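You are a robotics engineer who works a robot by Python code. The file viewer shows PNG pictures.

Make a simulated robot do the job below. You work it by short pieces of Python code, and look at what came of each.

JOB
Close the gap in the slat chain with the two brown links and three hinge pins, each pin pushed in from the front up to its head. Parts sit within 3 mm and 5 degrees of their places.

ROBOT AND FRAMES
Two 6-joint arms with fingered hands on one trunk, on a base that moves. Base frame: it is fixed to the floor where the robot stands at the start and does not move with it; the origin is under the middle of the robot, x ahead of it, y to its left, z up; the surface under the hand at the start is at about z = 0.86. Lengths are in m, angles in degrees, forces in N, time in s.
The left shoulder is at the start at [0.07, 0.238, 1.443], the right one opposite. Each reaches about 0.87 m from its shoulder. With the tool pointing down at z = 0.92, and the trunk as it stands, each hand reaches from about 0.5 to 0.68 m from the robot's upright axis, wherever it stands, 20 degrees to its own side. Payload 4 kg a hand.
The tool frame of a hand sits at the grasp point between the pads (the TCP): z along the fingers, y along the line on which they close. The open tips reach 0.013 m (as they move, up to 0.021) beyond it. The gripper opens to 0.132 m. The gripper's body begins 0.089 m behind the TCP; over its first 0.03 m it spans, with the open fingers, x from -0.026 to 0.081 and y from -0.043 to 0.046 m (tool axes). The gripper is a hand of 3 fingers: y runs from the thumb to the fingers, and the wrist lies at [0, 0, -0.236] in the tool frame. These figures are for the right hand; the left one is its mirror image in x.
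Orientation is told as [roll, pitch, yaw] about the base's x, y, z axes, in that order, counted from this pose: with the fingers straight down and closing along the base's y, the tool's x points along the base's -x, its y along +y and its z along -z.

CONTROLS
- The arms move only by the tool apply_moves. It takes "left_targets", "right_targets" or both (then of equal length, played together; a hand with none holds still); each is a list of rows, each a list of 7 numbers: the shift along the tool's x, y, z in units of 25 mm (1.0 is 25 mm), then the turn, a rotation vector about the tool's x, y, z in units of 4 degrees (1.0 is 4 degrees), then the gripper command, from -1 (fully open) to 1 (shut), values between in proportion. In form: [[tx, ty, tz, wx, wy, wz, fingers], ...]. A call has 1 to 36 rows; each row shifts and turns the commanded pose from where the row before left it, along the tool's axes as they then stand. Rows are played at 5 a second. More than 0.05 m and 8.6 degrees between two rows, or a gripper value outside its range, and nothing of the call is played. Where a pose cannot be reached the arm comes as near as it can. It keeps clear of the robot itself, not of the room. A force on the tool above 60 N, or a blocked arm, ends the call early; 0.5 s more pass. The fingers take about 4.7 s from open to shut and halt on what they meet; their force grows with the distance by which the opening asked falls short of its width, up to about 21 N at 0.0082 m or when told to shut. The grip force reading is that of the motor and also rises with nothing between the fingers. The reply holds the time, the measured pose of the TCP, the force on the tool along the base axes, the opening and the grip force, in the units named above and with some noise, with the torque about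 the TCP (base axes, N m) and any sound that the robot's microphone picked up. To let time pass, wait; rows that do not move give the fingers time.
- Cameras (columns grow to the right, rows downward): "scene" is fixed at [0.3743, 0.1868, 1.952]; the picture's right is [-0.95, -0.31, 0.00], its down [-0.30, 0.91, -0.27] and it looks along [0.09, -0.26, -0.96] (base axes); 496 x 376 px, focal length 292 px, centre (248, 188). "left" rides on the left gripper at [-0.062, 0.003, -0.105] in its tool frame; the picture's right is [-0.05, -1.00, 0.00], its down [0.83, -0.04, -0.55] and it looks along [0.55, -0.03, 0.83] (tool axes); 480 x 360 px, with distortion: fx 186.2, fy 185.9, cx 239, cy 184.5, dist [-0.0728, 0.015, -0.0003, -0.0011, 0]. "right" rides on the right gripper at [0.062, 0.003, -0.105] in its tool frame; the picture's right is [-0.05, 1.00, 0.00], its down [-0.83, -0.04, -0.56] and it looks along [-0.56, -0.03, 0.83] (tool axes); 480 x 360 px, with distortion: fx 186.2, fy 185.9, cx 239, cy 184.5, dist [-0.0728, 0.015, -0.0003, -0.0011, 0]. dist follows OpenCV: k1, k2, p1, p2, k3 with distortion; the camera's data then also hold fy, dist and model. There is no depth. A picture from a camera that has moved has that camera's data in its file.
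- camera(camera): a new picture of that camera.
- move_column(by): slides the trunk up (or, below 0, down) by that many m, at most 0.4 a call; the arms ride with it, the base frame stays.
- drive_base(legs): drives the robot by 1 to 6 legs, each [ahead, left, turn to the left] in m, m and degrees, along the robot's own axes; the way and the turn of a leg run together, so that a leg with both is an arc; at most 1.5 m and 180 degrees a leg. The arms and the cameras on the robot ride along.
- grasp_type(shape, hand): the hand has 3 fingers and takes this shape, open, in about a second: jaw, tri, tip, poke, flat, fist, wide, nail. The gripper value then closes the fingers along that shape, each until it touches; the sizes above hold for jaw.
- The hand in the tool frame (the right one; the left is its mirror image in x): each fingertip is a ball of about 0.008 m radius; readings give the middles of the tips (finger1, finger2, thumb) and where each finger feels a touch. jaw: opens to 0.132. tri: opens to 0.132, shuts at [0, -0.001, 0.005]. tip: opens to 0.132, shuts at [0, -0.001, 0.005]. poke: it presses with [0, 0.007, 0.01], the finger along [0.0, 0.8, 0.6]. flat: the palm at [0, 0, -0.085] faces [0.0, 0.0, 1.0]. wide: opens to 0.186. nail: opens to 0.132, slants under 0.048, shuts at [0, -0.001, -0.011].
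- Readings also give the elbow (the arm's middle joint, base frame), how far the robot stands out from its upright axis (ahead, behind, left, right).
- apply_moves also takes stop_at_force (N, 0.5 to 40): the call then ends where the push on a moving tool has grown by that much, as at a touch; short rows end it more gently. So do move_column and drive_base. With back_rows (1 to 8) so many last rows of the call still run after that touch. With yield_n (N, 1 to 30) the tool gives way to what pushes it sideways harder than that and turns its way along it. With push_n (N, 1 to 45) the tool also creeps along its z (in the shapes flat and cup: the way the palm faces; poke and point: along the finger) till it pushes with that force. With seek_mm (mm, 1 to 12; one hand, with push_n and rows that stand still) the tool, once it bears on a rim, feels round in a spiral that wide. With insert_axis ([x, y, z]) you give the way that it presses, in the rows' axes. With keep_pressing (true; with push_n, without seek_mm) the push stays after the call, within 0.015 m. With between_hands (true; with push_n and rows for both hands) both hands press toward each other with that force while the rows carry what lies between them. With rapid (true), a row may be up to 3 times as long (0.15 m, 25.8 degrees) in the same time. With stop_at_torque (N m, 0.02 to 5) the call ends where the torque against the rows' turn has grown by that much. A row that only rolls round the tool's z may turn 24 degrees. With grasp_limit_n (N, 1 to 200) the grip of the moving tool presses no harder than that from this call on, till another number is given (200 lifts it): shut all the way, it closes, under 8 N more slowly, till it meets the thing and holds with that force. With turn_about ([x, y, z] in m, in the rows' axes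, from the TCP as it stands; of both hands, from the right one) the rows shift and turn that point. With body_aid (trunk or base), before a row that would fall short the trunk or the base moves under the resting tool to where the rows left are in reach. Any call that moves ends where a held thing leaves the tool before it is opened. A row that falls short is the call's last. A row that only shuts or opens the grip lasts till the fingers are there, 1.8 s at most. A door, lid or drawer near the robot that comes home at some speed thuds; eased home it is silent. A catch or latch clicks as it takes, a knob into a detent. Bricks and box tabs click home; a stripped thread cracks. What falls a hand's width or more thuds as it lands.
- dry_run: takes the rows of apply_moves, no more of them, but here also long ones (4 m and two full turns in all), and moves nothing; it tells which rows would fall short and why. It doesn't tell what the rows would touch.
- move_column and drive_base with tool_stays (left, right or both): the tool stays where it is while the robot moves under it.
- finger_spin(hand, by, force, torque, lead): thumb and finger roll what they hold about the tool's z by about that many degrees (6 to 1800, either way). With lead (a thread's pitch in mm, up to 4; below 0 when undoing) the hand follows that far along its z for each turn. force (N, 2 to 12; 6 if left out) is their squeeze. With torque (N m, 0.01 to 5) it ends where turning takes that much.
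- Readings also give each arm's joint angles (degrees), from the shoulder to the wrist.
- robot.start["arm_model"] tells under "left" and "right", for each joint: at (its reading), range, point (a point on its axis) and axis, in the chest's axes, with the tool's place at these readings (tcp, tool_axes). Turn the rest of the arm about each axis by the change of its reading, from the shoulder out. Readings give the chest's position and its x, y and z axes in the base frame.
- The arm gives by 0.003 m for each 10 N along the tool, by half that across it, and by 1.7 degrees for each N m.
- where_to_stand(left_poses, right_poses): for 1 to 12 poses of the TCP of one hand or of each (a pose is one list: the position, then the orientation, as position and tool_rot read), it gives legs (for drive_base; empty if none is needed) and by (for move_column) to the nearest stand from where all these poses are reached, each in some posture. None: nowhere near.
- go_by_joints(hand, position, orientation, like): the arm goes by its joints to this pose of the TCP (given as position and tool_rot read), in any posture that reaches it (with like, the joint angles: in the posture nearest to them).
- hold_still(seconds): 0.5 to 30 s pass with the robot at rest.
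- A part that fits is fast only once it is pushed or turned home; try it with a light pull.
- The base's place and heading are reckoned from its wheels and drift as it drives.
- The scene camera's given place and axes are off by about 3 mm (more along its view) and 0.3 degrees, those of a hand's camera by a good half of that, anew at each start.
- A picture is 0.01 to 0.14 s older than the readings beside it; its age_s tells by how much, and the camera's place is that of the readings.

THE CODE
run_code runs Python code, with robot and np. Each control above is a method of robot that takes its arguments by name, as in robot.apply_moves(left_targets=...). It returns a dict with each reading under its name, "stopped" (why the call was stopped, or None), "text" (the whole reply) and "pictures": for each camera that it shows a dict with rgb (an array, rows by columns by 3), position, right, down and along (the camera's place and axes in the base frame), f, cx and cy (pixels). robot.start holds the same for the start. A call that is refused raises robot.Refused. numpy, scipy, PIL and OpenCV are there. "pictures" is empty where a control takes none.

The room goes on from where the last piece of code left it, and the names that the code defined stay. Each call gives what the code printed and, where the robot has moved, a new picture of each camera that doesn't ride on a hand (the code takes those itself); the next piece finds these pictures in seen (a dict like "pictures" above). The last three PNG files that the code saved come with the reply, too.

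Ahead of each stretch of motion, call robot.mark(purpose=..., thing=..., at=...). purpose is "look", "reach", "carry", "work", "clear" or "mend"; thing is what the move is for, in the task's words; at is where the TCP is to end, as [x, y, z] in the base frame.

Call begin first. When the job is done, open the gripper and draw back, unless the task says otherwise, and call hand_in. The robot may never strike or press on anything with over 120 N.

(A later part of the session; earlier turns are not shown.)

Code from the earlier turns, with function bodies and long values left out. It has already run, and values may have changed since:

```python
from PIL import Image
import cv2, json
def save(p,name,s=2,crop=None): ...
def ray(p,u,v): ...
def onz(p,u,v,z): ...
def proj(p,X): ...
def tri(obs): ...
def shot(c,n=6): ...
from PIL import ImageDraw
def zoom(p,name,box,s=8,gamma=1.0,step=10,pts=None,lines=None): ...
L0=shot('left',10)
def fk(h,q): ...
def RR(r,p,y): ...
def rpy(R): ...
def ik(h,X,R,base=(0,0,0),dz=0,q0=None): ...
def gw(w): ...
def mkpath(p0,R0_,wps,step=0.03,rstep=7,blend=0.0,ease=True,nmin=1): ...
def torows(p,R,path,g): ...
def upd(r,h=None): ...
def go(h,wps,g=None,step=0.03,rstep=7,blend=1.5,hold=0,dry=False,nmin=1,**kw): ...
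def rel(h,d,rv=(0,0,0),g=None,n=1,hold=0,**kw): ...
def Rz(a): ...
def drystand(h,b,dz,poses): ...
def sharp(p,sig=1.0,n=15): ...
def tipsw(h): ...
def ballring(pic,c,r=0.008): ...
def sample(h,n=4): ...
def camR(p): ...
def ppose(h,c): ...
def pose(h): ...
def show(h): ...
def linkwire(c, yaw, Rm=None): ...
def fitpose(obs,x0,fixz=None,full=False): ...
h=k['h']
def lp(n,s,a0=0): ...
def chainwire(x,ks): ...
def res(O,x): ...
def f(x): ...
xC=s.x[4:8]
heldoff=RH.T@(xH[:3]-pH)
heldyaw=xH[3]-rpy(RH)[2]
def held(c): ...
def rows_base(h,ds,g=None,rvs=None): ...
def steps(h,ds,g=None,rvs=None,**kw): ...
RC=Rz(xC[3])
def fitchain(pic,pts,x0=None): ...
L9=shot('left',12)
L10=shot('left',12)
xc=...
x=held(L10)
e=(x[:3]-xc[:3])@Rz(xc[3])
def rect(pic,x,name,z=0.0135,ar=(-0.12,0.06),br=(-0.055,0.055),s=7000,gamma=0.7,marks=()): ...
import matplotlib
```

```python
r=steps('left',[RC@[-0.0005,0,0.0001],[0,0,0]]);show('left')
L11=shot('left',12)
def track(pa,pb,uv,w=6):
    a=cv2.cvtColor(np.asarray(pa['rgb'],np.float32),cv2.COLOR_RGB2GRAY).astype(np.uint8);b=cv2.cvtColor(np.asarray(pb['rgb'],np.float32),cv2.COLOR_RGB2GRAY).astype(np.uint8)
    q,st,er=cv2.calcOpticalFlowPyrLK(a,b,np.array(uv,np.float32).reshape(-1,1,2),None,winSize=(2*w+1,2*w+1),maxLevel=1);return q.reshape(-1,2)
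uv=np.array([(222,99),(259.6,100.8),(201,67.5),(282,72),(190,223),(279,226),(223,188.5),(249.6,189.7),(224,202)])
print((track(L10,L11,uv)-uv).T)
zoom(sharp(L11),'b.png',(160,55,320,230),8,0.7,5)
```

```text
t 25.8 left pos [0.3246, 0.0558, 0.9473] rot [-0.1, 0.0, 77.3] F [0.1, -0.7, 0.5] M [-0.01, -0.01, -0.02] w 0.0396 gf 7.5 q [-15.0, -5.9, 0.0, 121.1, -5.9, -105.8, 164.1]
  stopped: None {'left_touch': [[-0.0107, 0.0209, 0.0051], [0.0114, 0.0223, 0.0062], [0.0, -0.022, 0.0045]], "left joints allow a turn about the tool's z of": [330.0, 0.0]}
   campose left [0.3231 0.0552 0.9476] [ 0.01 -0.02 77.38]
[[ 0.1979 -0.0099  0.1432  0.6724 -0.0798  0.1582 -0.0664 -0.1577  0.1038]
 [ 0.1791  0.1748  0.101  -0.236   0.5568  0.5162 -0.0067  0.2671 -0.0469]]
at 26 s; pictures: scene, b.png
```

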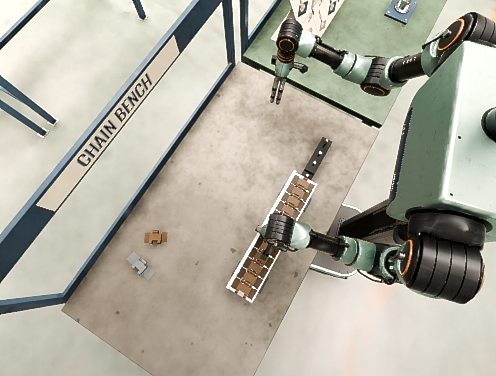

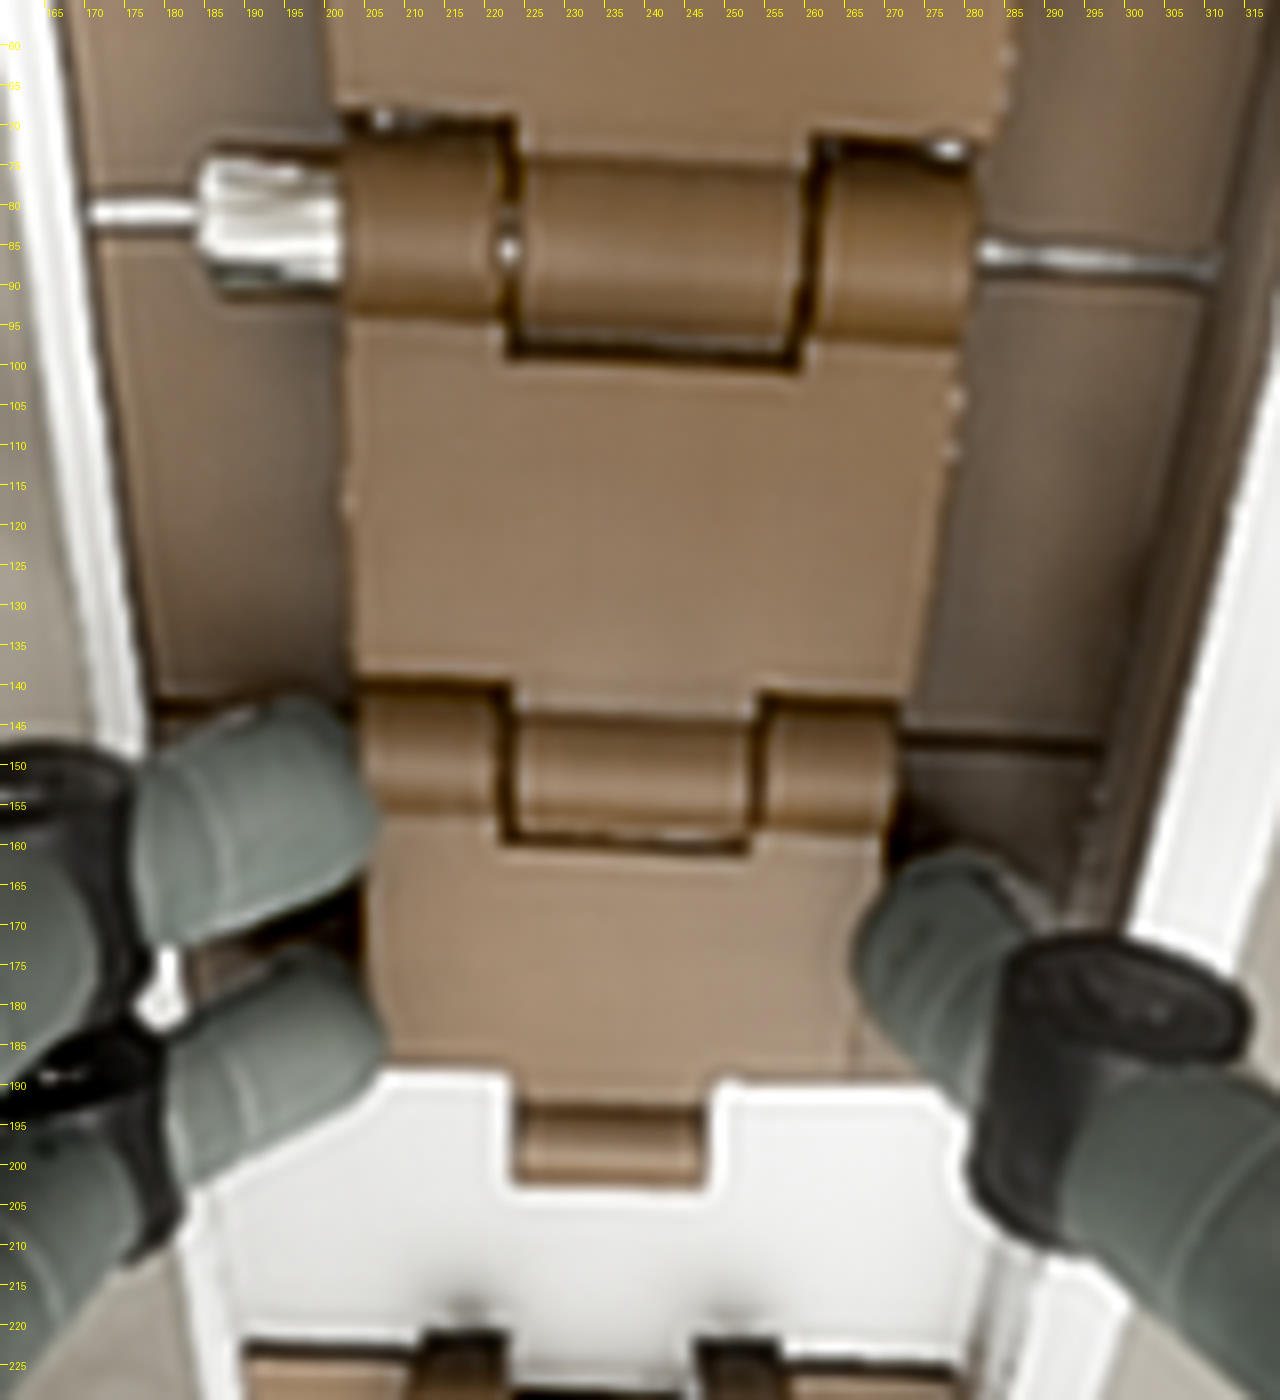

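```python
r=steps('left',[RC@[-0.0006,0,0.0003],[0,0,0]])
L12=shot('left',8);print((track(L10,L12,uv)-uv).T)
robot.mark(purpose='clear',thing='first brown link',at=[0.324,0.055,0.985])
r=steps('left',[[0,0,0],[0,0,0],[0,0,0.004],[0,0,0.01],[0,0,0.014],[0,0,0.008]],g=gw(0.050));show('left')
L13=shot('left',12);zoom(sharp(L13),'b.png',(170,65,310,230),8,0.7,5)
```

```text
t 26.2 left pos [0.3245, 0.0558, 0.9473] rot [-0.1, 0.0, 77.3] F [0.0, -0.5, 1.5] M [0.02, -0.05, -0.03] w 0.0396 gf 7.0 q [-15.0, -5.9, 0.0, 121.1, -5.9, -105.8, 164.1]
  stopped: None {'left_touch': [[-0.0111, 0.0205, 0.0046], [0.0119, 0.0226, 0.0053], [0.0005, -0.0217, 0.0045]], "left joints allow a turn about the tool's z of": [330.0, 0.0]}
[[ 0.2879  0.2082  0.0799  0.7173 -0.029   0.3055  0.0232 -0.1565  0.1256]
 [ 0.1282  0.2603  0.1562 -0.2828  0.5588  0.4487 -0.0092  0.2528 -0.0646]]
t 28.4 left pos [0.3224, 0.0545, 0.9839] rot [-0.1, 0.0, 77.3] F [1.0, -0.8, 0.2] M [-0.02, 0.02, -0.01] w 0.0504 gf 0.0 q [-13.5, -7.3, 0.0, 126.4, -7.6, -112.5, 162.6]
  stopped: None {"left joints allow a turn about the tool's z of": [330.0, -10.0]}
   campose left [0.3234 0.0546 0.9838] [-0.02 -0.06 77.32]
at 28 s; pictures: scene, b.png
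```

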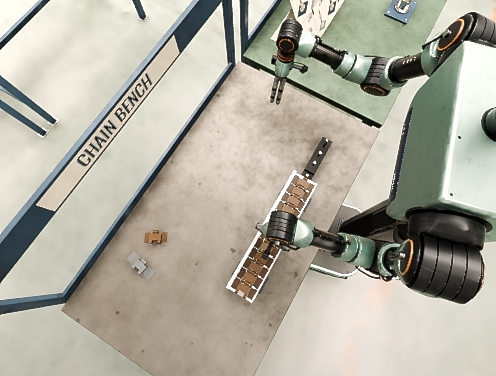

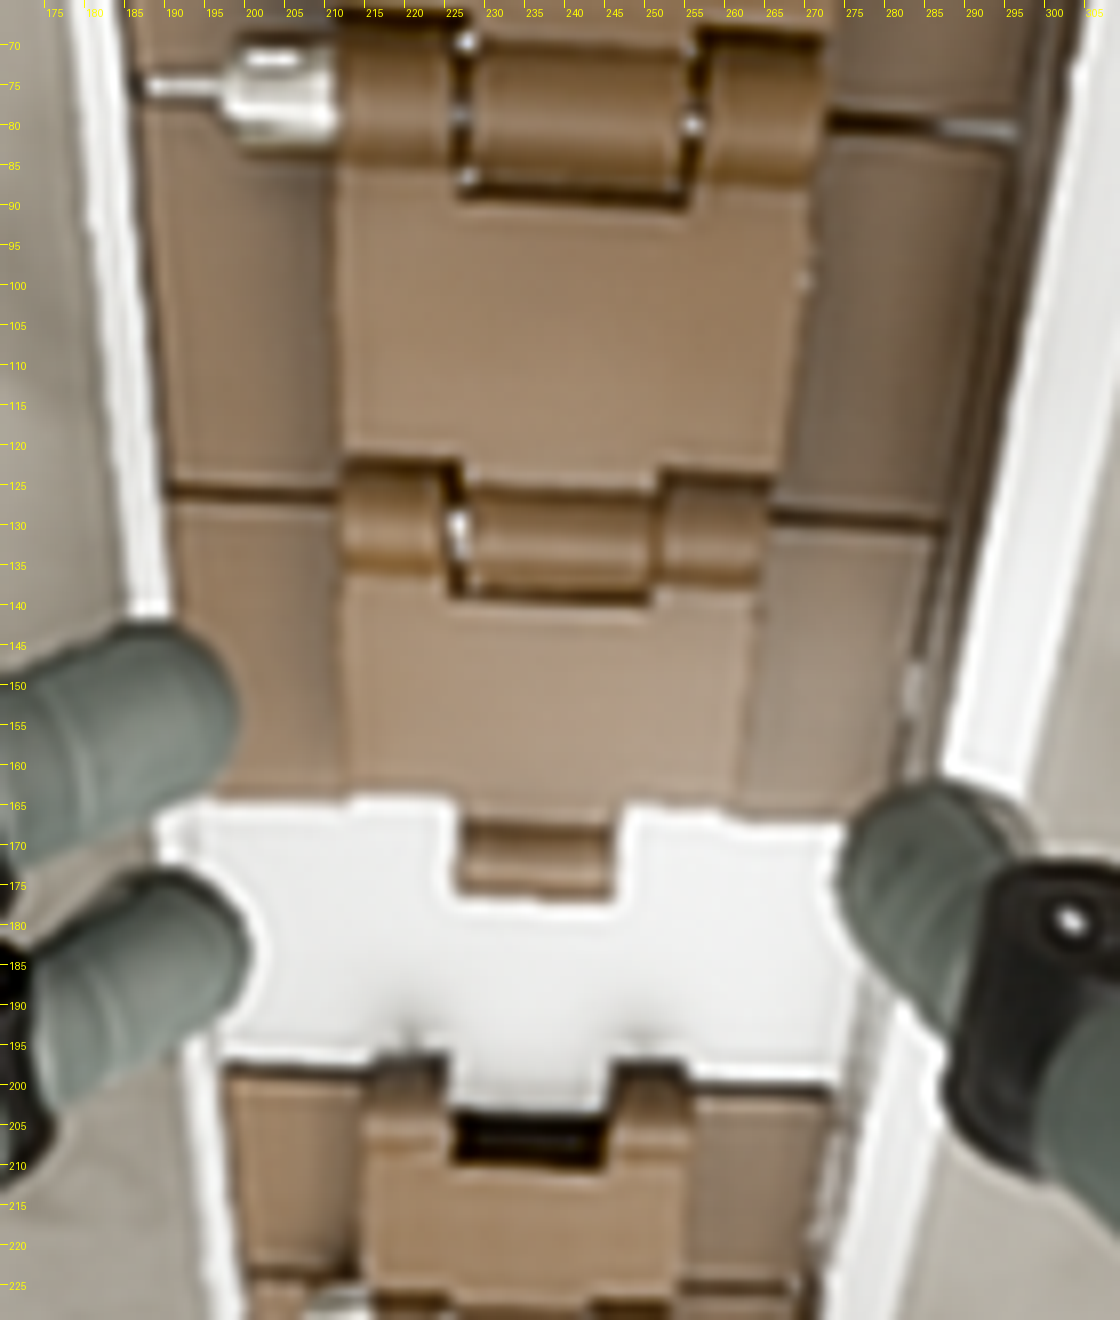

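```python
robot.mark(purpose='reach',thing='second brown link',at=[0.73,0.177,0.879])
r=upd(robot.drive_base(legs=[[-0.004,0.066,-24]]));print(r['robot x, y, heading'])
Bc=(onz(L0,212,50,0.8635)+onz(L0,235,42,0.8635))/2+0.0411*np.array([np.cos(np.radians(19)),np.sin(np.radians(19)),0]);print(Bc)
go('left',[([0.56,0.07,1.005],RR(0,0,-10)),([Bc[0],Bc[1],0.995],RR(0,0,-71))],gw(0.058),rstep=8,dry=True)
```

```text
t 30.2 left pos [0.3937, -0.0306, 0.9838] rot [0.1, -0.1, 53.6] F [-0.2, -0.4, 0.0] M [0.0, -0.01, -0.02] w 0.0504 gf 0.1 q [-13.4, -7.3, 0.0, 126.4, -7.6, -112.7, 162.6]
t 30.2 right pos [0.2949, -0.6063, 0.9851] rot [0.2, 0.0, -23.7] F [0.1, 0.6, 0.8] M [0.02, 0.04, -0.02] w 0.1317 gf 0.1 q [11.6, 20.6, 0.0, 96.4, 21.3, -107.6, -87.6]
[0.0031, -0.0969, -23.9]
[0.7289 0.1766 0.8635]
18 every row is in reach
left fingertips at the last pose, as now bent (base frame): [[0.765, 0.177, 0.99], [0.758, 0.2, 0.99], [0.698, 0.167, 0.991]]
at 30 s; pictures: scene
```

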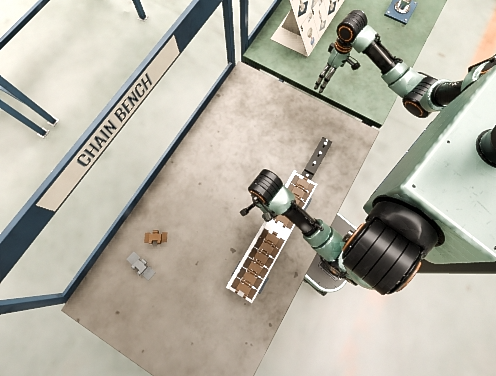

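```python
L14=shot('left',10);save(L14,'c.png',2.5)
r=go('left',[([0.56,0.07,1.0],RR(0,0,-10)),([Bc[0],Bc[1]+0.002,0.975],RR(0,0,-71))],gw(0.058),rstep=8)
r=upd(robot.move_column(by=-0.06));show('left')
L15=shot('left',12);zoom(sharp(L15),'b.png',(170,100,310,205),9,0.9,5)
```

```text
t 35.0 left pos [0.7306, 0.1807, 0.9751] rot [-0.3, -0.2, -70.8] F [0.2, 0.1, 0.2] M [-0.02, -0.01, -0.01] w 0.057 gf 0.0 q [40.3, 32.3, 0.0, 41.8, 24.4, -87.3, 19.3]
  stopped: None {"left joints allow a turn about the tool's z of": [190.0, -150.0]}
t 36.3 left pos [0.7291, 0.1806, 0.9156] rot [-0.3, -0.2, -70.8] F [-0.2, -0.7, -0.6] M [0.01, -0.02, -0.03] w 0.057 gf 0.1 q [40.2, 32.4, 0.0, 42.0, 24.5, -87.3, 19.4]
t 36.3 right pos [0.2958, -0.6031, 0.9271] rot [0.1, -0.1, -23.7] F [0.2, -0.2, 0.0] M [-0.04, 0.02, 0.03] w 0.1317 gf 0.1 q [11.4, 20.7, 0.0, 96.9, 21.4, -107.7, -87.5]
   campose left [0.7287 0.1812 0.9144] [ -0.21  -0.21 -70.83]
at 36 s; pictures: scene, c.png, b.png
```

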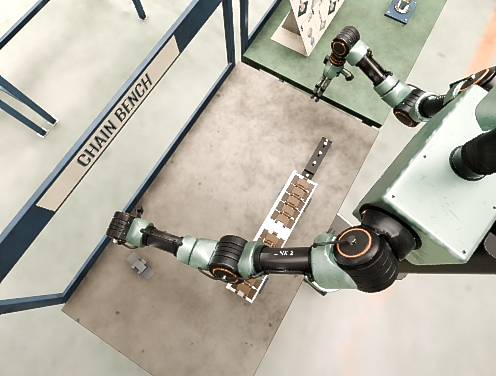

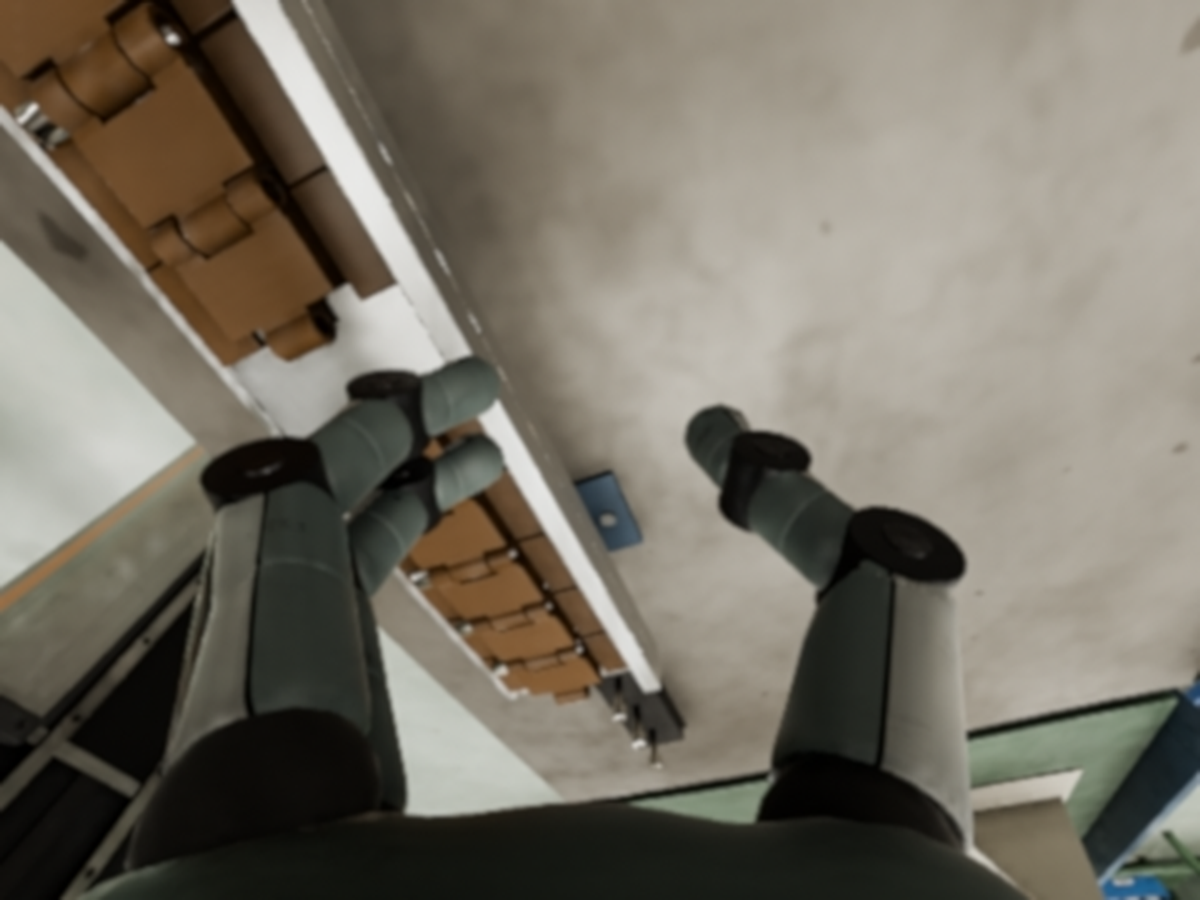

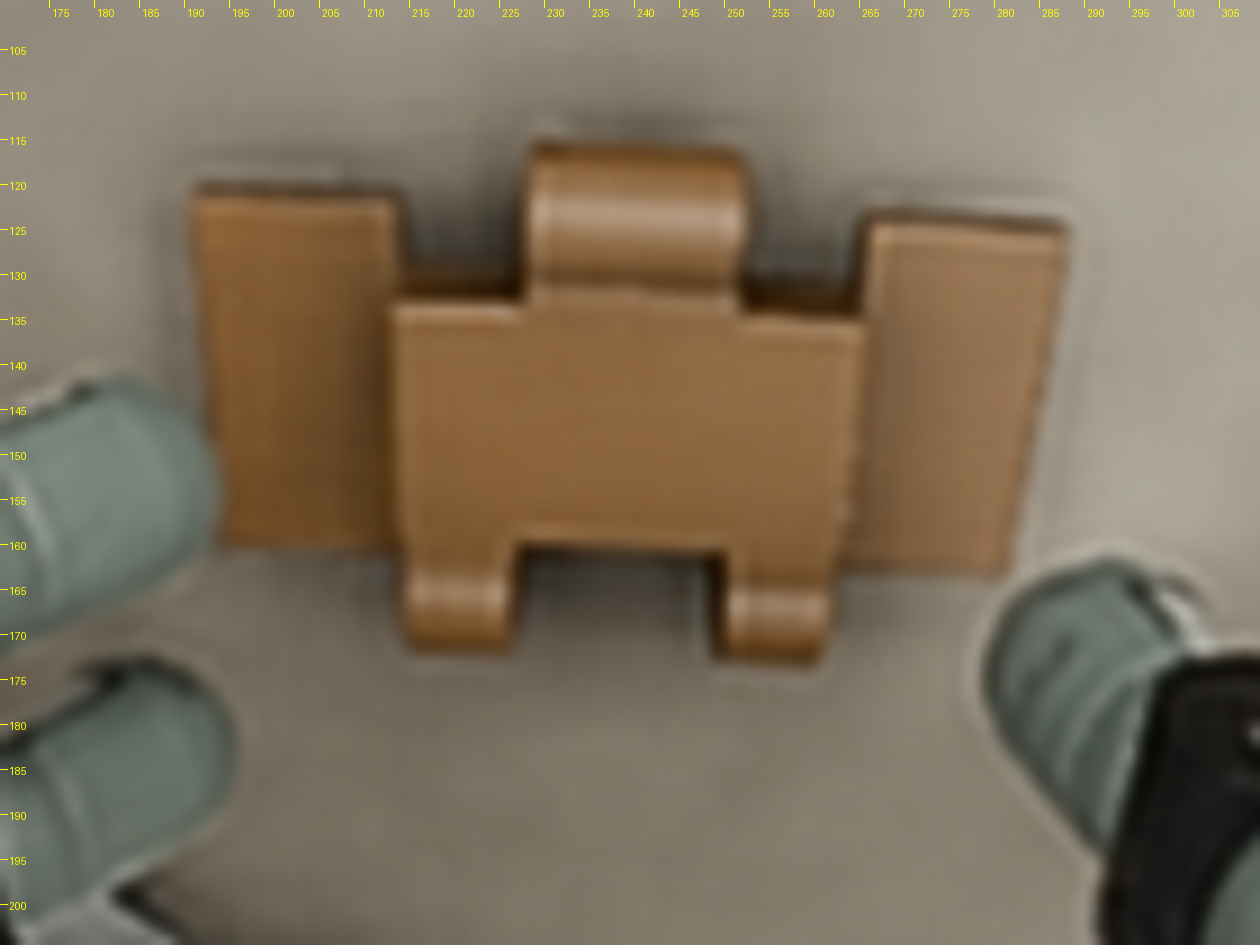

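```python
xB=fitchain(L15,[('slat-',-1,0,(190.8,121.3)),('slat-',1,0,(288.3,125.3)),('slat+',-1,0,(193.3,160.3)),('slat+',1,0,(281.4,163.5)),('neck',-1,0,(228,133.3)),('neck',1,0,(251.6,134.2)),('body-',-1,0,(213,132.8)),('body-',1,0,(265.6,135)),('notch',-1,0,(226.5,159.7)),('notch',1,0,(250.3,160.7))],[0.73,0.18,0.86,109])
print(heldoff,heldyaw)
Rg=RR(0,0,xB[3]-180-0.3)
tg=xB[:3]-Rg@[-0.003,heldoff[1],heldoff[2]];print(tg,ppose('left',L15)[0])
r=go('left',[(tg+[0,0,0.004],Rg)],step=0.012,hold=1);show('left')
L16=shot('left',10);zoom(sharp(L16),'b.png',(165,115,310,215),9,0.9,5,lines=linkwire(xB[:3],xB[3]))
```

```text
fit [  0.729    0.1794   0.8594 109.6038] 0.26
[0.0046 0.0008 0.0197] 0.5251814894843108
[0.7273 0.182  0.879 ] [0.7287 0.1812 0.9144]
t 37.7 left pos [0.7284, 0.1804, 0.8815] rot [0.0, 0.3, -70.8] F [-0.4, -0.2, 0.3] M [0.01, -0.01, -0.02] w 0.057 gf 0.1 q [42.4, 30.6, 0.0, 33.4, 22.1, -80.7, 17.4]
  stopped: None {"left joints allow a turn about the tool's z of": [190.0, -150.0]}
   campose left [0.7287 0.1805 0.8832] [  0.08   0.34 -70.75]
at 38 s; pictures: scene, b.png
```

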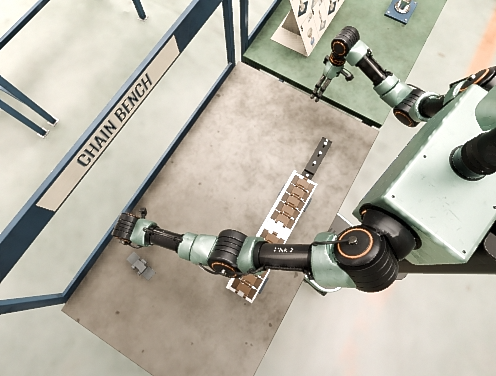

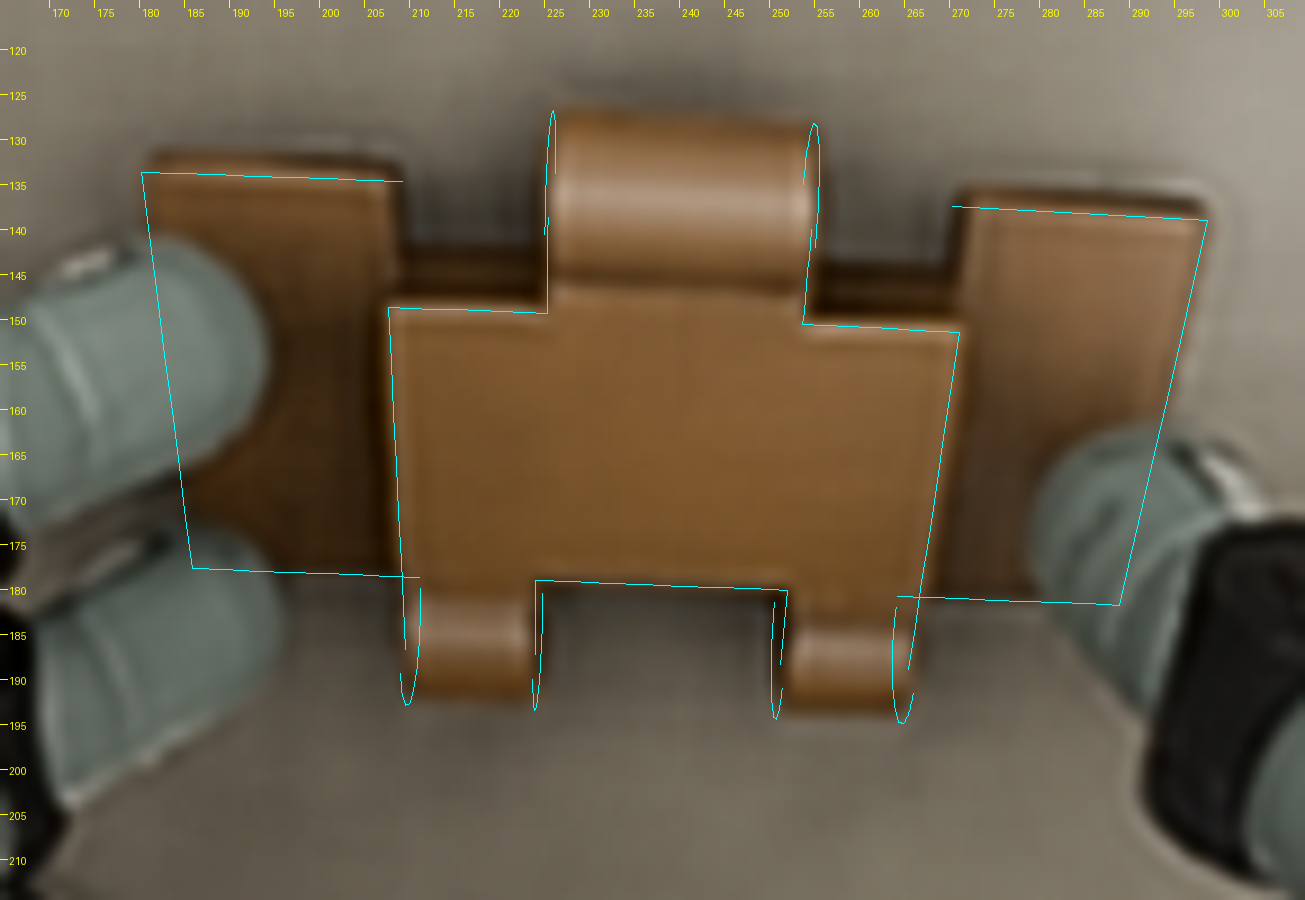

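```python
r=steps('left',[[-0.001,0.0012,-0.002]]+[[0,0,-0.001]]*5,stop_at_force=2.5);show('left')
r=steps('left',[[0,0,0]]*4,g=gw(0.030),grasp_limit_n=7);show('left');print(r['left_fingertips'])
L17=shot('left',10);zoom(sharp(L17),'b.png',(165,115,310,215),9,0.9,5,lines=linkwire(xB[:3],xB[3]))
```

```text
t 39.7 left pos [0.7281, 0.181, 0.8781] rot [0.3, 0.3, -70.8] F [-0.1, 0.1, 1.8] M [0.02, -0.03, -0.03] w 0.0571 gf 0.1 q [42.3, 30.4, 0.0, 32.6, 22.1, -79.6, 17.2]
  stopped: stopped in row 6 (left hand): the force on the tool changed by as much as was asked; the commanded pose now lies on the row's line, as far along as the tool got {'left_touch': [[-0.0139, 0.0368, 0.0151], [0.0096, 0.0388, 0.0151], None], "left joints allow a turn about the tool's z of": [190.0, -150.0], 'stopped in row 6 (left hand)': "the force on the tool changed by as much as was asked; the commanded pose now lies on the row's line, as far along as the tool got"}
   campose left [0.7284 0.1814 0.8783] [  0.29   0.27 -70.77]
t 41.0 left pos [0.728, 0.1814, 0.8778] rot [0.2, 0.3, -70.8] F [0.1, -0.7, 1.8] M [-0.04, -0.03, -0.03] w 0.0401 gf 7.1 q [42.3, 30.5, 0.0, 32.5, 22.1, -79.7, 17.2]
  stopped: None {'left_mean force': [-0.3, -0.28, 1.77], 'left_touch': [[-0.0121, 0.0242, 0.0083], [0.0105, 0.0223, 0.0051], [0.0002, -0.0223, 0.0048]], 'right_mean force': [-0.08, 0.1, 0.14], "left joints allow a turn about the tool's z of": [190.0, -150.0]}
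   campose left [0.7284 0.1808 0.8792] [  0.12   0.27 -70.82]
[[-0.0128, 0.0281, 0.0049], [0.0119, 0.0282, 0.0045], [-0.0004, -0.0282, 0.0039]]
at 41 s; pictures: scene, b.png
```

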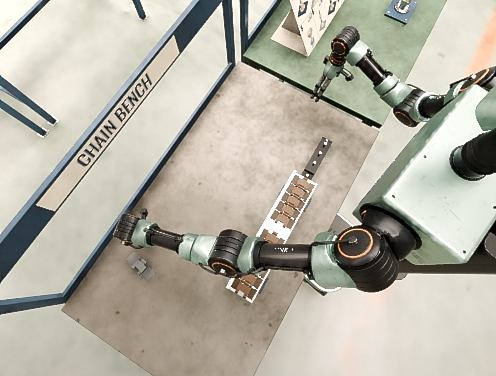

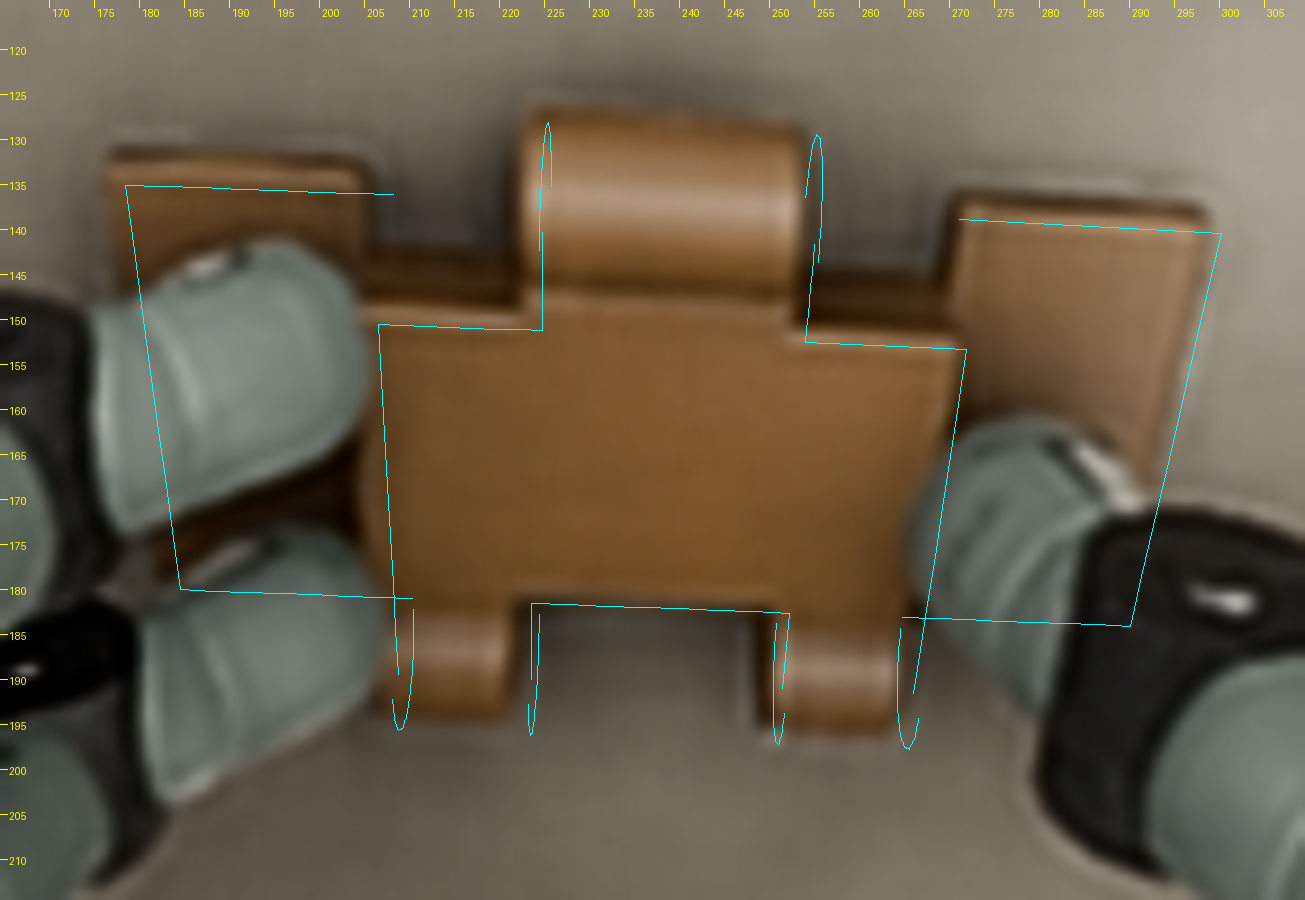

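```python
robot.mark(purpose='carry',thing='second brown link',at=[0.315,0.016,0.948])
r=upd(robot.move_column(by=0.065));show('left')
L18=shot('left',10);zoom(sharp(L18),'b.png',(165,115,310,215),9,0.9,5)
zoom(sharp(L14),'a.png',(0,0,170,160),7,0.7,10,lines=chainwire(xC,[0,-1]))
```

```text
t 42.4 left pos [0.728, 0.1805, 0.9422] rot [0.2, 0.3, -70.8] F [0.4, -0.5, -0.1] M [0.01, 0.0, 0.0] w 0.0397 gf 7.0 q [42.3, 30.4, 0.0, 32.2, 22.1, -79.5, 17.1]
t 42.4 right pos [0.2956, -0.6055, 0.9911] rot [0.1, 0.0, -23.7] F [-0.2, -0.1, -0.2] M [0.0, 0.01, -0.01] w 0.1317 gf 0.1 q [11.4, 20.7, 0.0, 96.6, 21.3, -107.5, -87.6]
  stopped: None {'left_touch': [[-0.0108, 0.0229, 0.006], [0.011, 0.0207, 0.0054], [-0.0002, -0.0216, 0.0049]]}
   campose left [0.7283 0.1812 0.9416] [  0.11   0.28 -70.93]
at 42 s; pictures: scene, b.png, a.png
```

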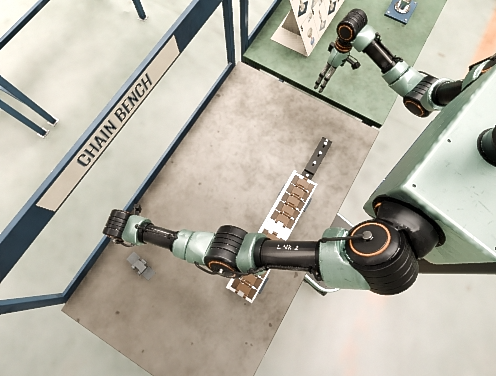

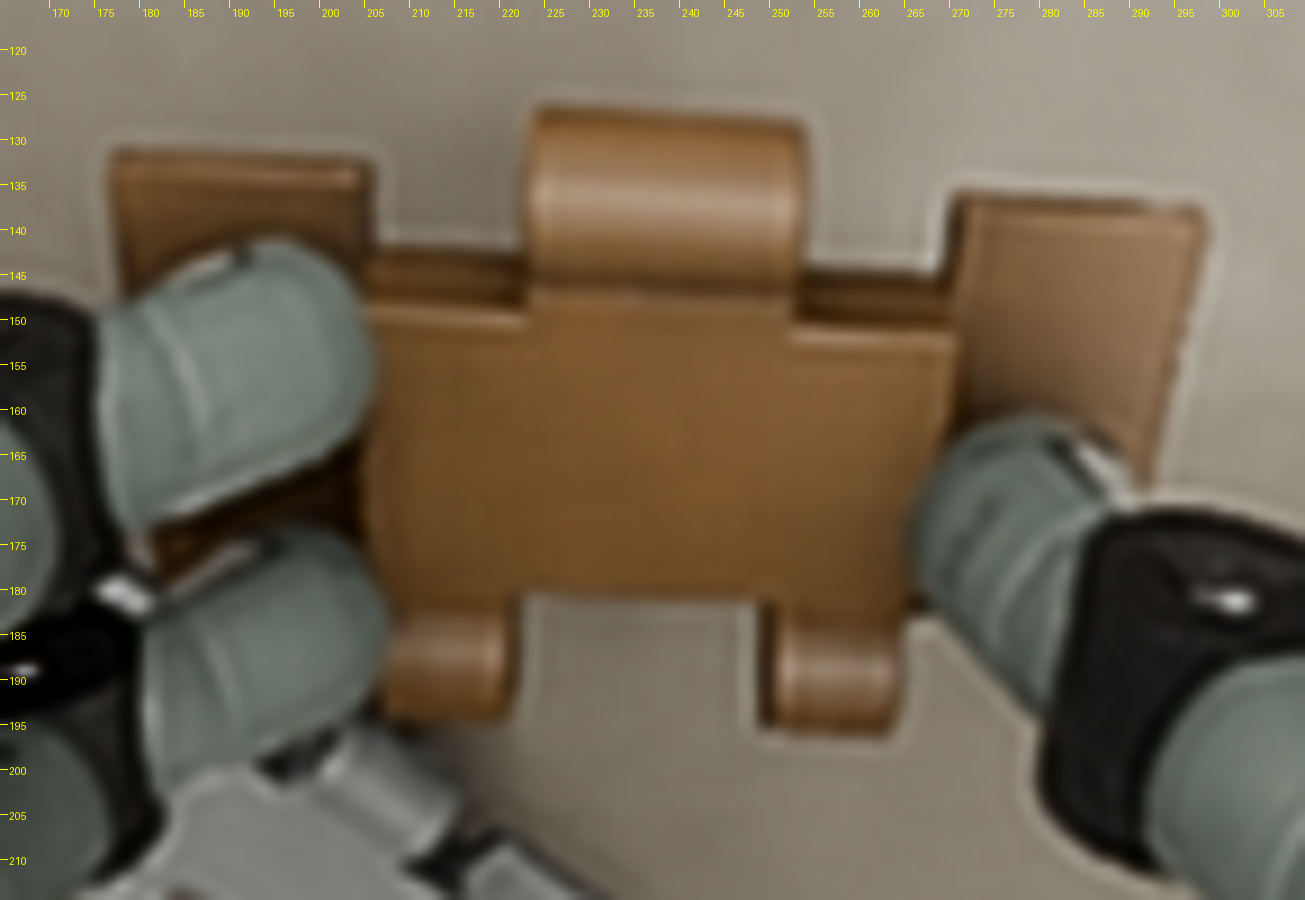

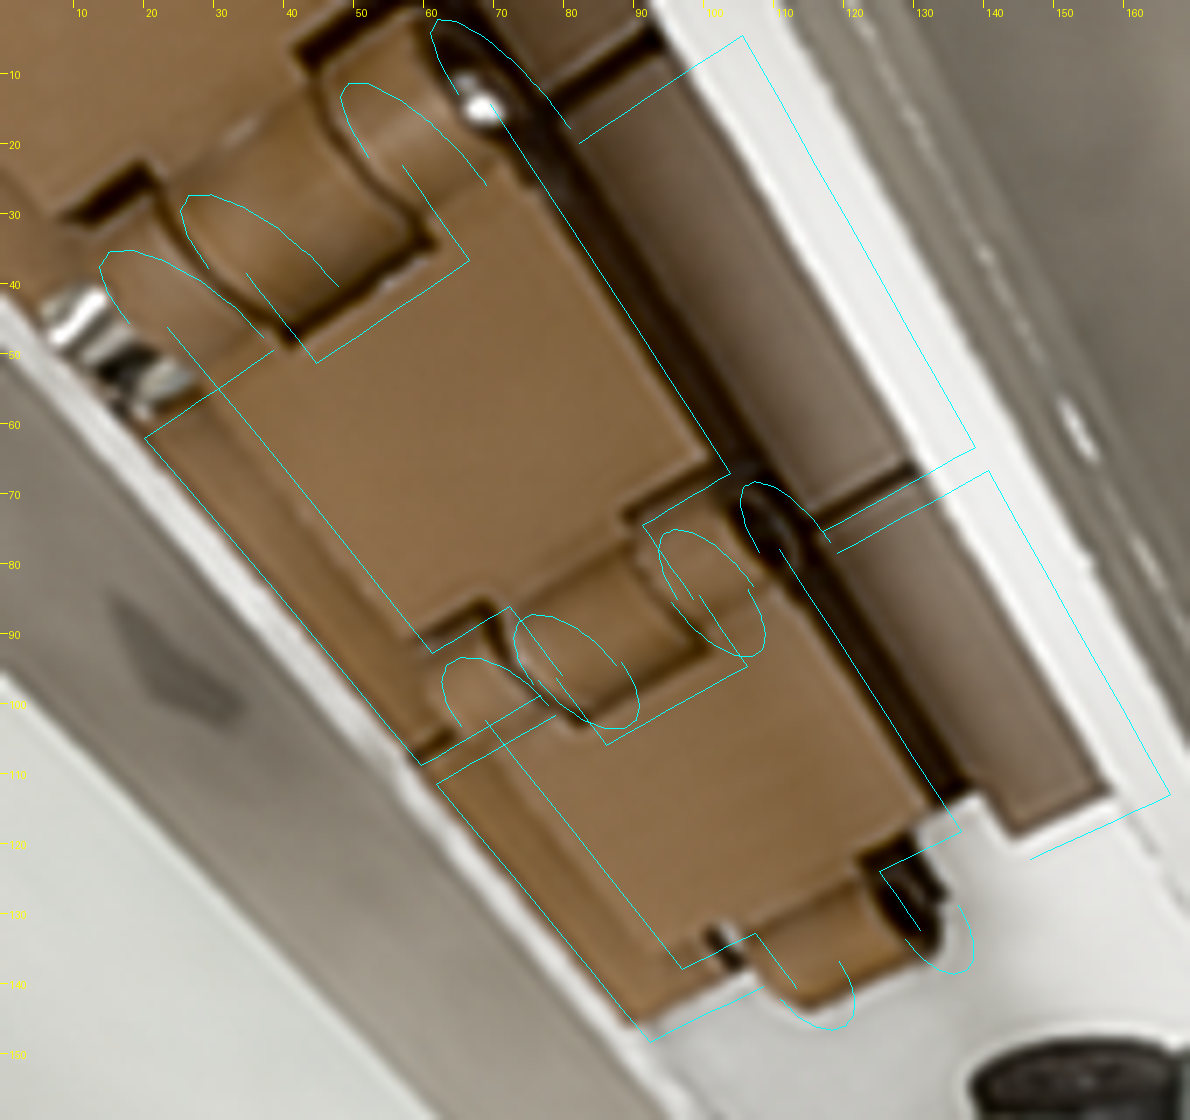

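```python
HB=[('slat-',-1,0,(176.3,132.7)),('slat-',1,0,(299,138.3)),('neck',-1,0,(222.8,148.9)),('neck',1,0,(252.5,150.3)),('body-',1,0,(270.5,151.2)),('notch',-1,0,(222,180.3)),('notch',1,0,(250.5,181.4))]
xH=fitchain(L18,HB,[0.73,0.18,0.92,109])
pH,RH=ppose('left',L18);heldoff=RH.T@(xH[:3]-pH);heldyaw=xH[3]-rpy(RH)[2];print(heldoff,heldyaw)
Rg=RR(0,0,77.6-heldyaw)
wps=[([0.58,0.115,0.99],RR(0,0,-82)),([0.39,0.04,0.992],RR(0,0,-97)),([0.317,0.018,0.978],Rg)]
go('left',wps,dry=True)
r=go('left',wps,hold=1);show('left')
L19=shot('left',12);zoom(sharp(L19),'b.png',(165,55,315,225),8,0.7,5)
```

```text
fit [  0.7306   0.1786   0.9223 109.4226] 0.2
[-0.0032  0.0013  0.0193] 180.3537213275862
18 every row is in reach
left fingertips at the last pose, as now bent (base frame): [[0.341, 0.0, 0.974], [0.346, 0.024, 0.974], [0.289, 0.024, 0.975]]
t 47.2 left pos [0.315, 0.0198, 0.9777] rot [-0.1, -0.1, -102.5] F [0.6, -0.5, 0.2] M [0.0, -0.01, -0.02] w 0.039 gf 6.5 q [-32.0, -3.1, 0.0, 137.4, -2.6, -105.3, 8.8]
  stopped: None {'left_touch': [[-0.012, 0.0217, 0.0049], [0.0111, 0.0222, 0.0067], [-0.0001, -0.0214, 0.0049]], "left joints allow a turn about the tool's z of": [180.0, -160.0]}
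   campose left [0.3161 0.0204 0.979 ] [  -0.03   -0.1  -102.46]
at 47 s; pictures: scene, b.png
```

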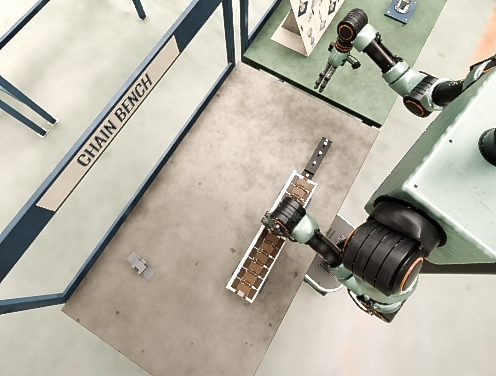

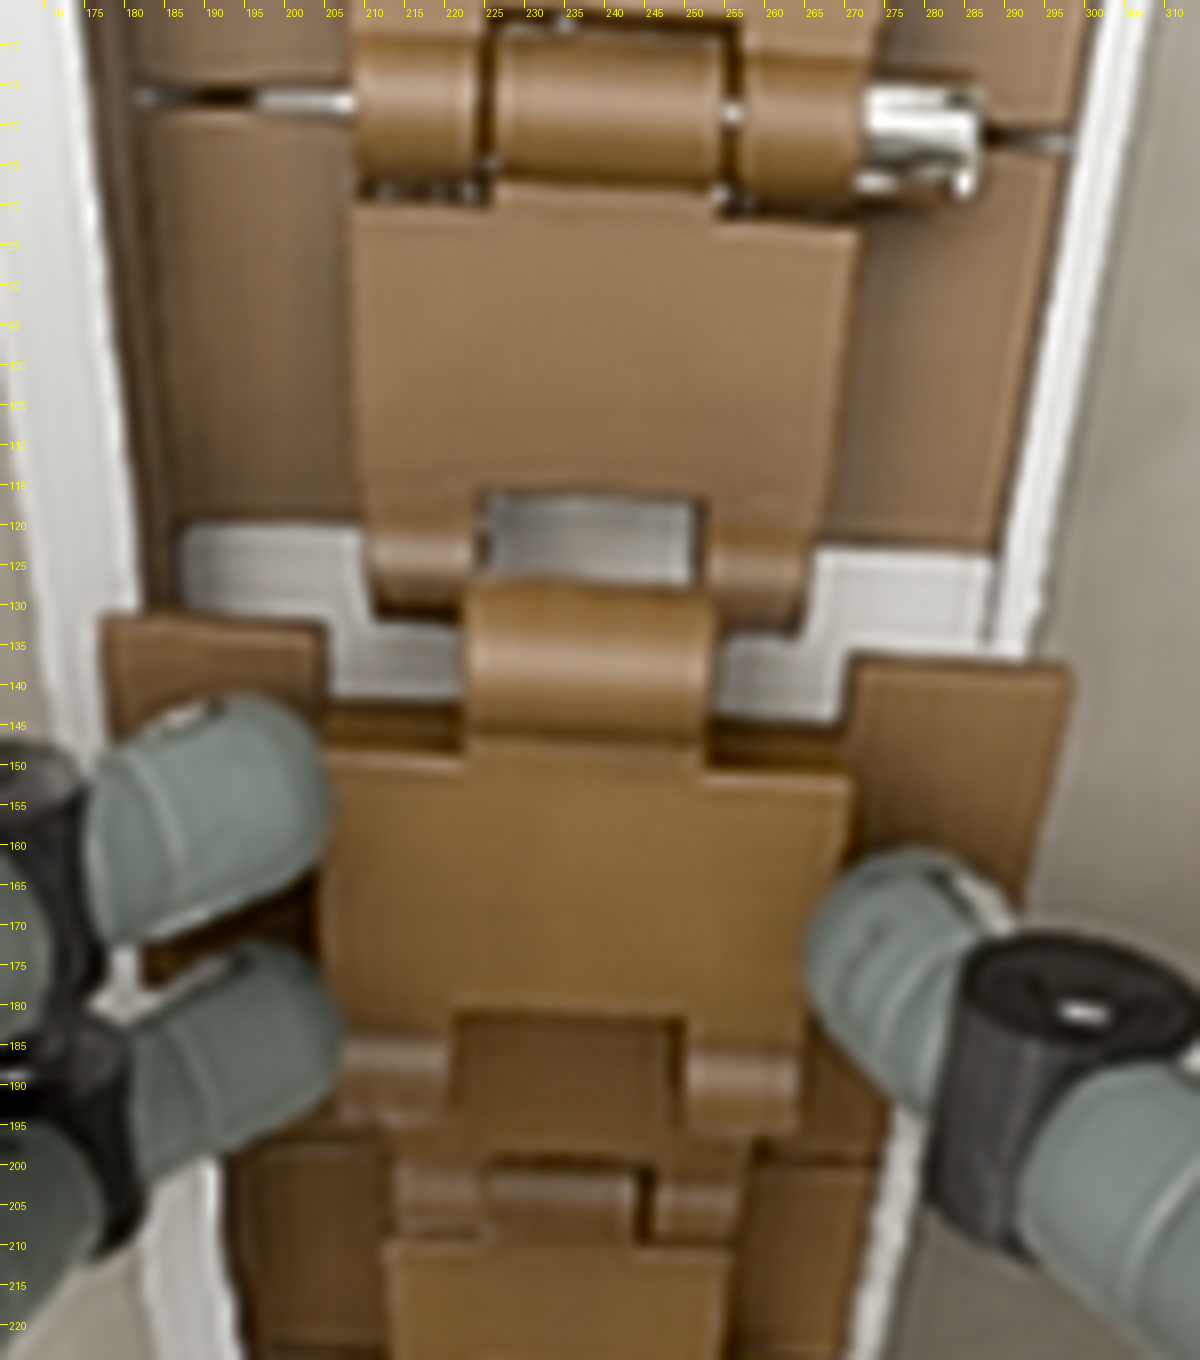

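```python
xc=fitchain(L19,[('neck',-1,-5,(226,80.5)),('neck',1,-5,(254,82)),('body-',-1,-5,(208.7,79.7)),('body-',1,-5,(272,82.7)),('notch',-1,-5,(224.3,115.6)),('notch',1,-5,(252.4,116.9)),('slat+',-1,-5,(186.5,119.2)),('slat+',1,-5,(288.8,123.8)),('gap',-1,-6,(181,66.3)),('gap',1,-6,(298.5,72.3)),('body-',-1,1,(212.5,209)),('body-',1,1,(255.7,210))])
HB=[(n,s,i,(uv[0]-0.25,uv[1]+0.15)) for n,s,i,uv in HB]
x=fitchain(L19,HB,[0.316,0.015,0.96,78])
pH,RH=ppose('left',L19);heldoff=RH.T@(x[:3]-pH);heldyaw=x[3]-rpy(RH)[2]
xC=xc;RC=Rz(xC[3]);held(L19)
zoom(sharp(L19),'b.png',(165,55,315,225),8,0.7,5,lines=chainwire(xc,[0,-1,-3])+linkwire(x[:3],x[3]))
```

```text
fit [ 0.329   0.0737  0.9299 77.8346] 0.32
fit [ 0.3168  0.0171  0.9598 77.8244] 0.19
held in chain frame [-0.0579  0.      0.0299] -0.010225496366601305
at 47 s; pictures: b.png
```

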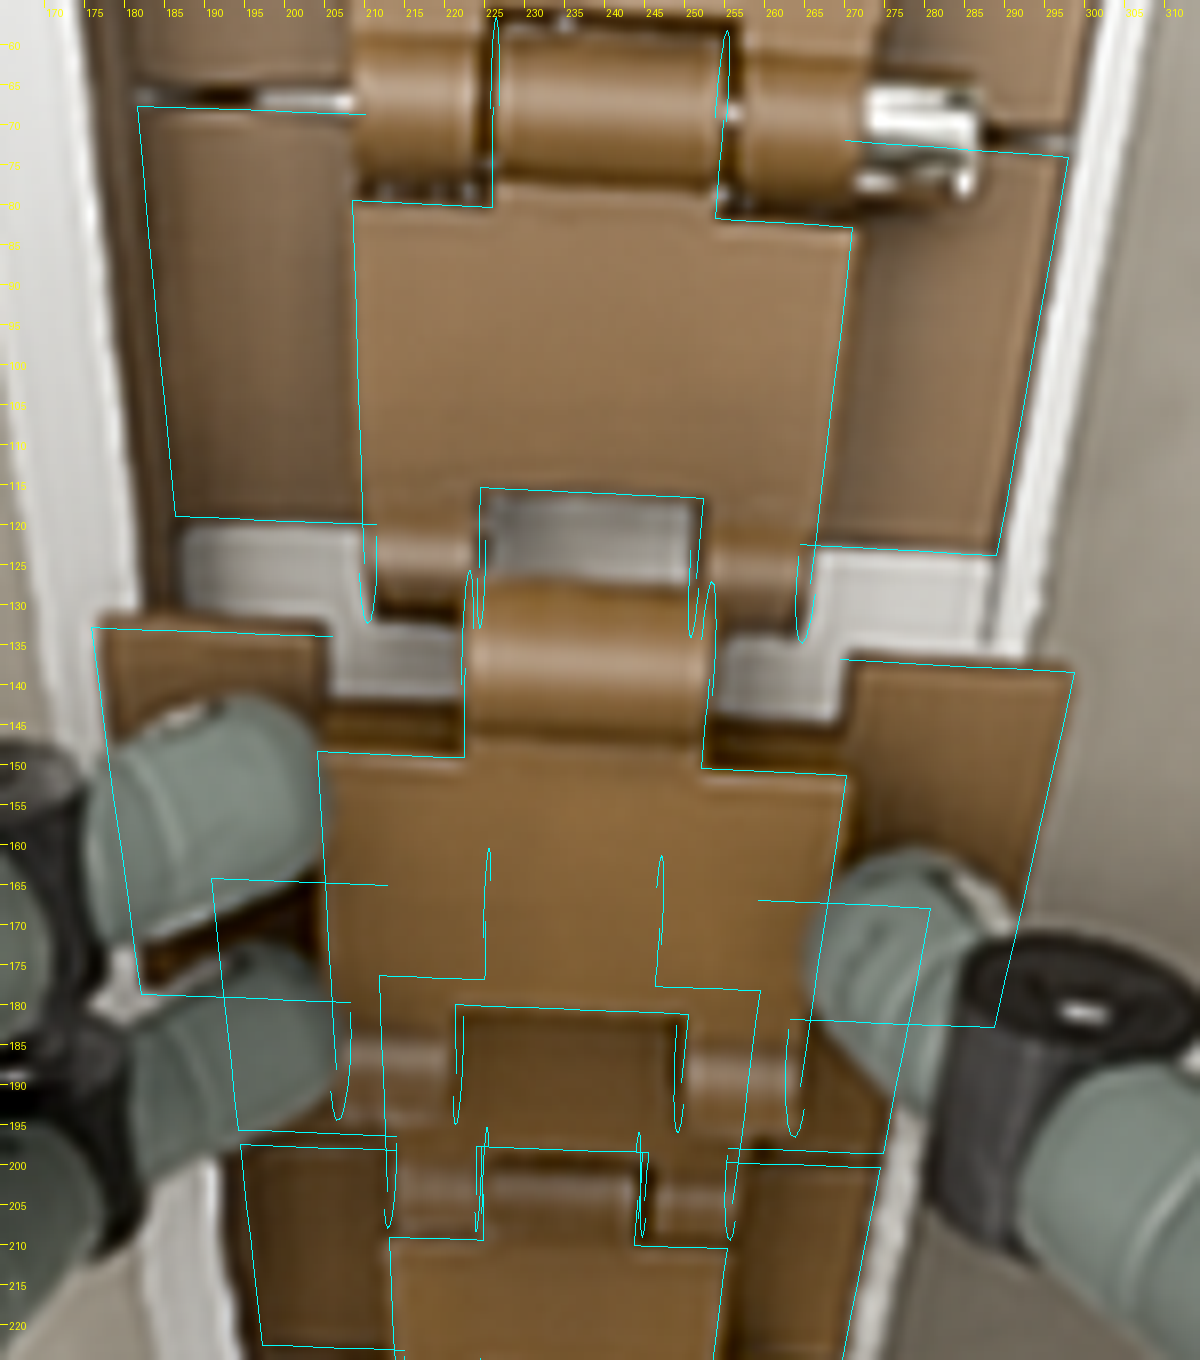

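```python
r=steps('left',[RC@[0.0009,0.0003,-0.004],[0,0,-0.004],[0,0,-0.003]]+[[0,0,-0.002]]*8,stop_at_force=2.5);show('left')
L20=shot('left',12);x=held(L20);zoom(sharp(L20),'b.png',(160,50,320,230),8,0.7,5)
```

```text
t 49.1 left pos [0.3168, 0.0197, 0.9636] rot [-0.1, -0.1, -102.5] F [1.0, 0.2, -0.7] M [0.01, 0.0, -0.02] w 0.0391 gf 7.2 q [-32.5, -2.7, 0.0, 135.0, -2.3, -102.4, 9.2]
  stopped: stopped in row 7 (left hand): the force on the tool changed by as much as was asked; the commanded pose now lies on the row's line, as far along as the tool got {'left_touch': [[-0.0111, 0.0217, 0.0045], [0.0109, 0.0221, 0.0054], [0.0003, -0.0208, 0.0053]], "left joints allow a turn about the tool's z of": [180.0, -160.0], 'stopped in row 7 (left hand)': "the force on the tool changed by as much as was asked; the commanded pose now lies on the row's line, as far along as the tool got"}
   campose left [0.3172 0.0191 0.9649] [  -0.18    0.02 -102.52]
held in chain frame [-0.059  -0.0013  0.0159] -0.07561088797964999
at 49 s; pictures: scene, b.png
```

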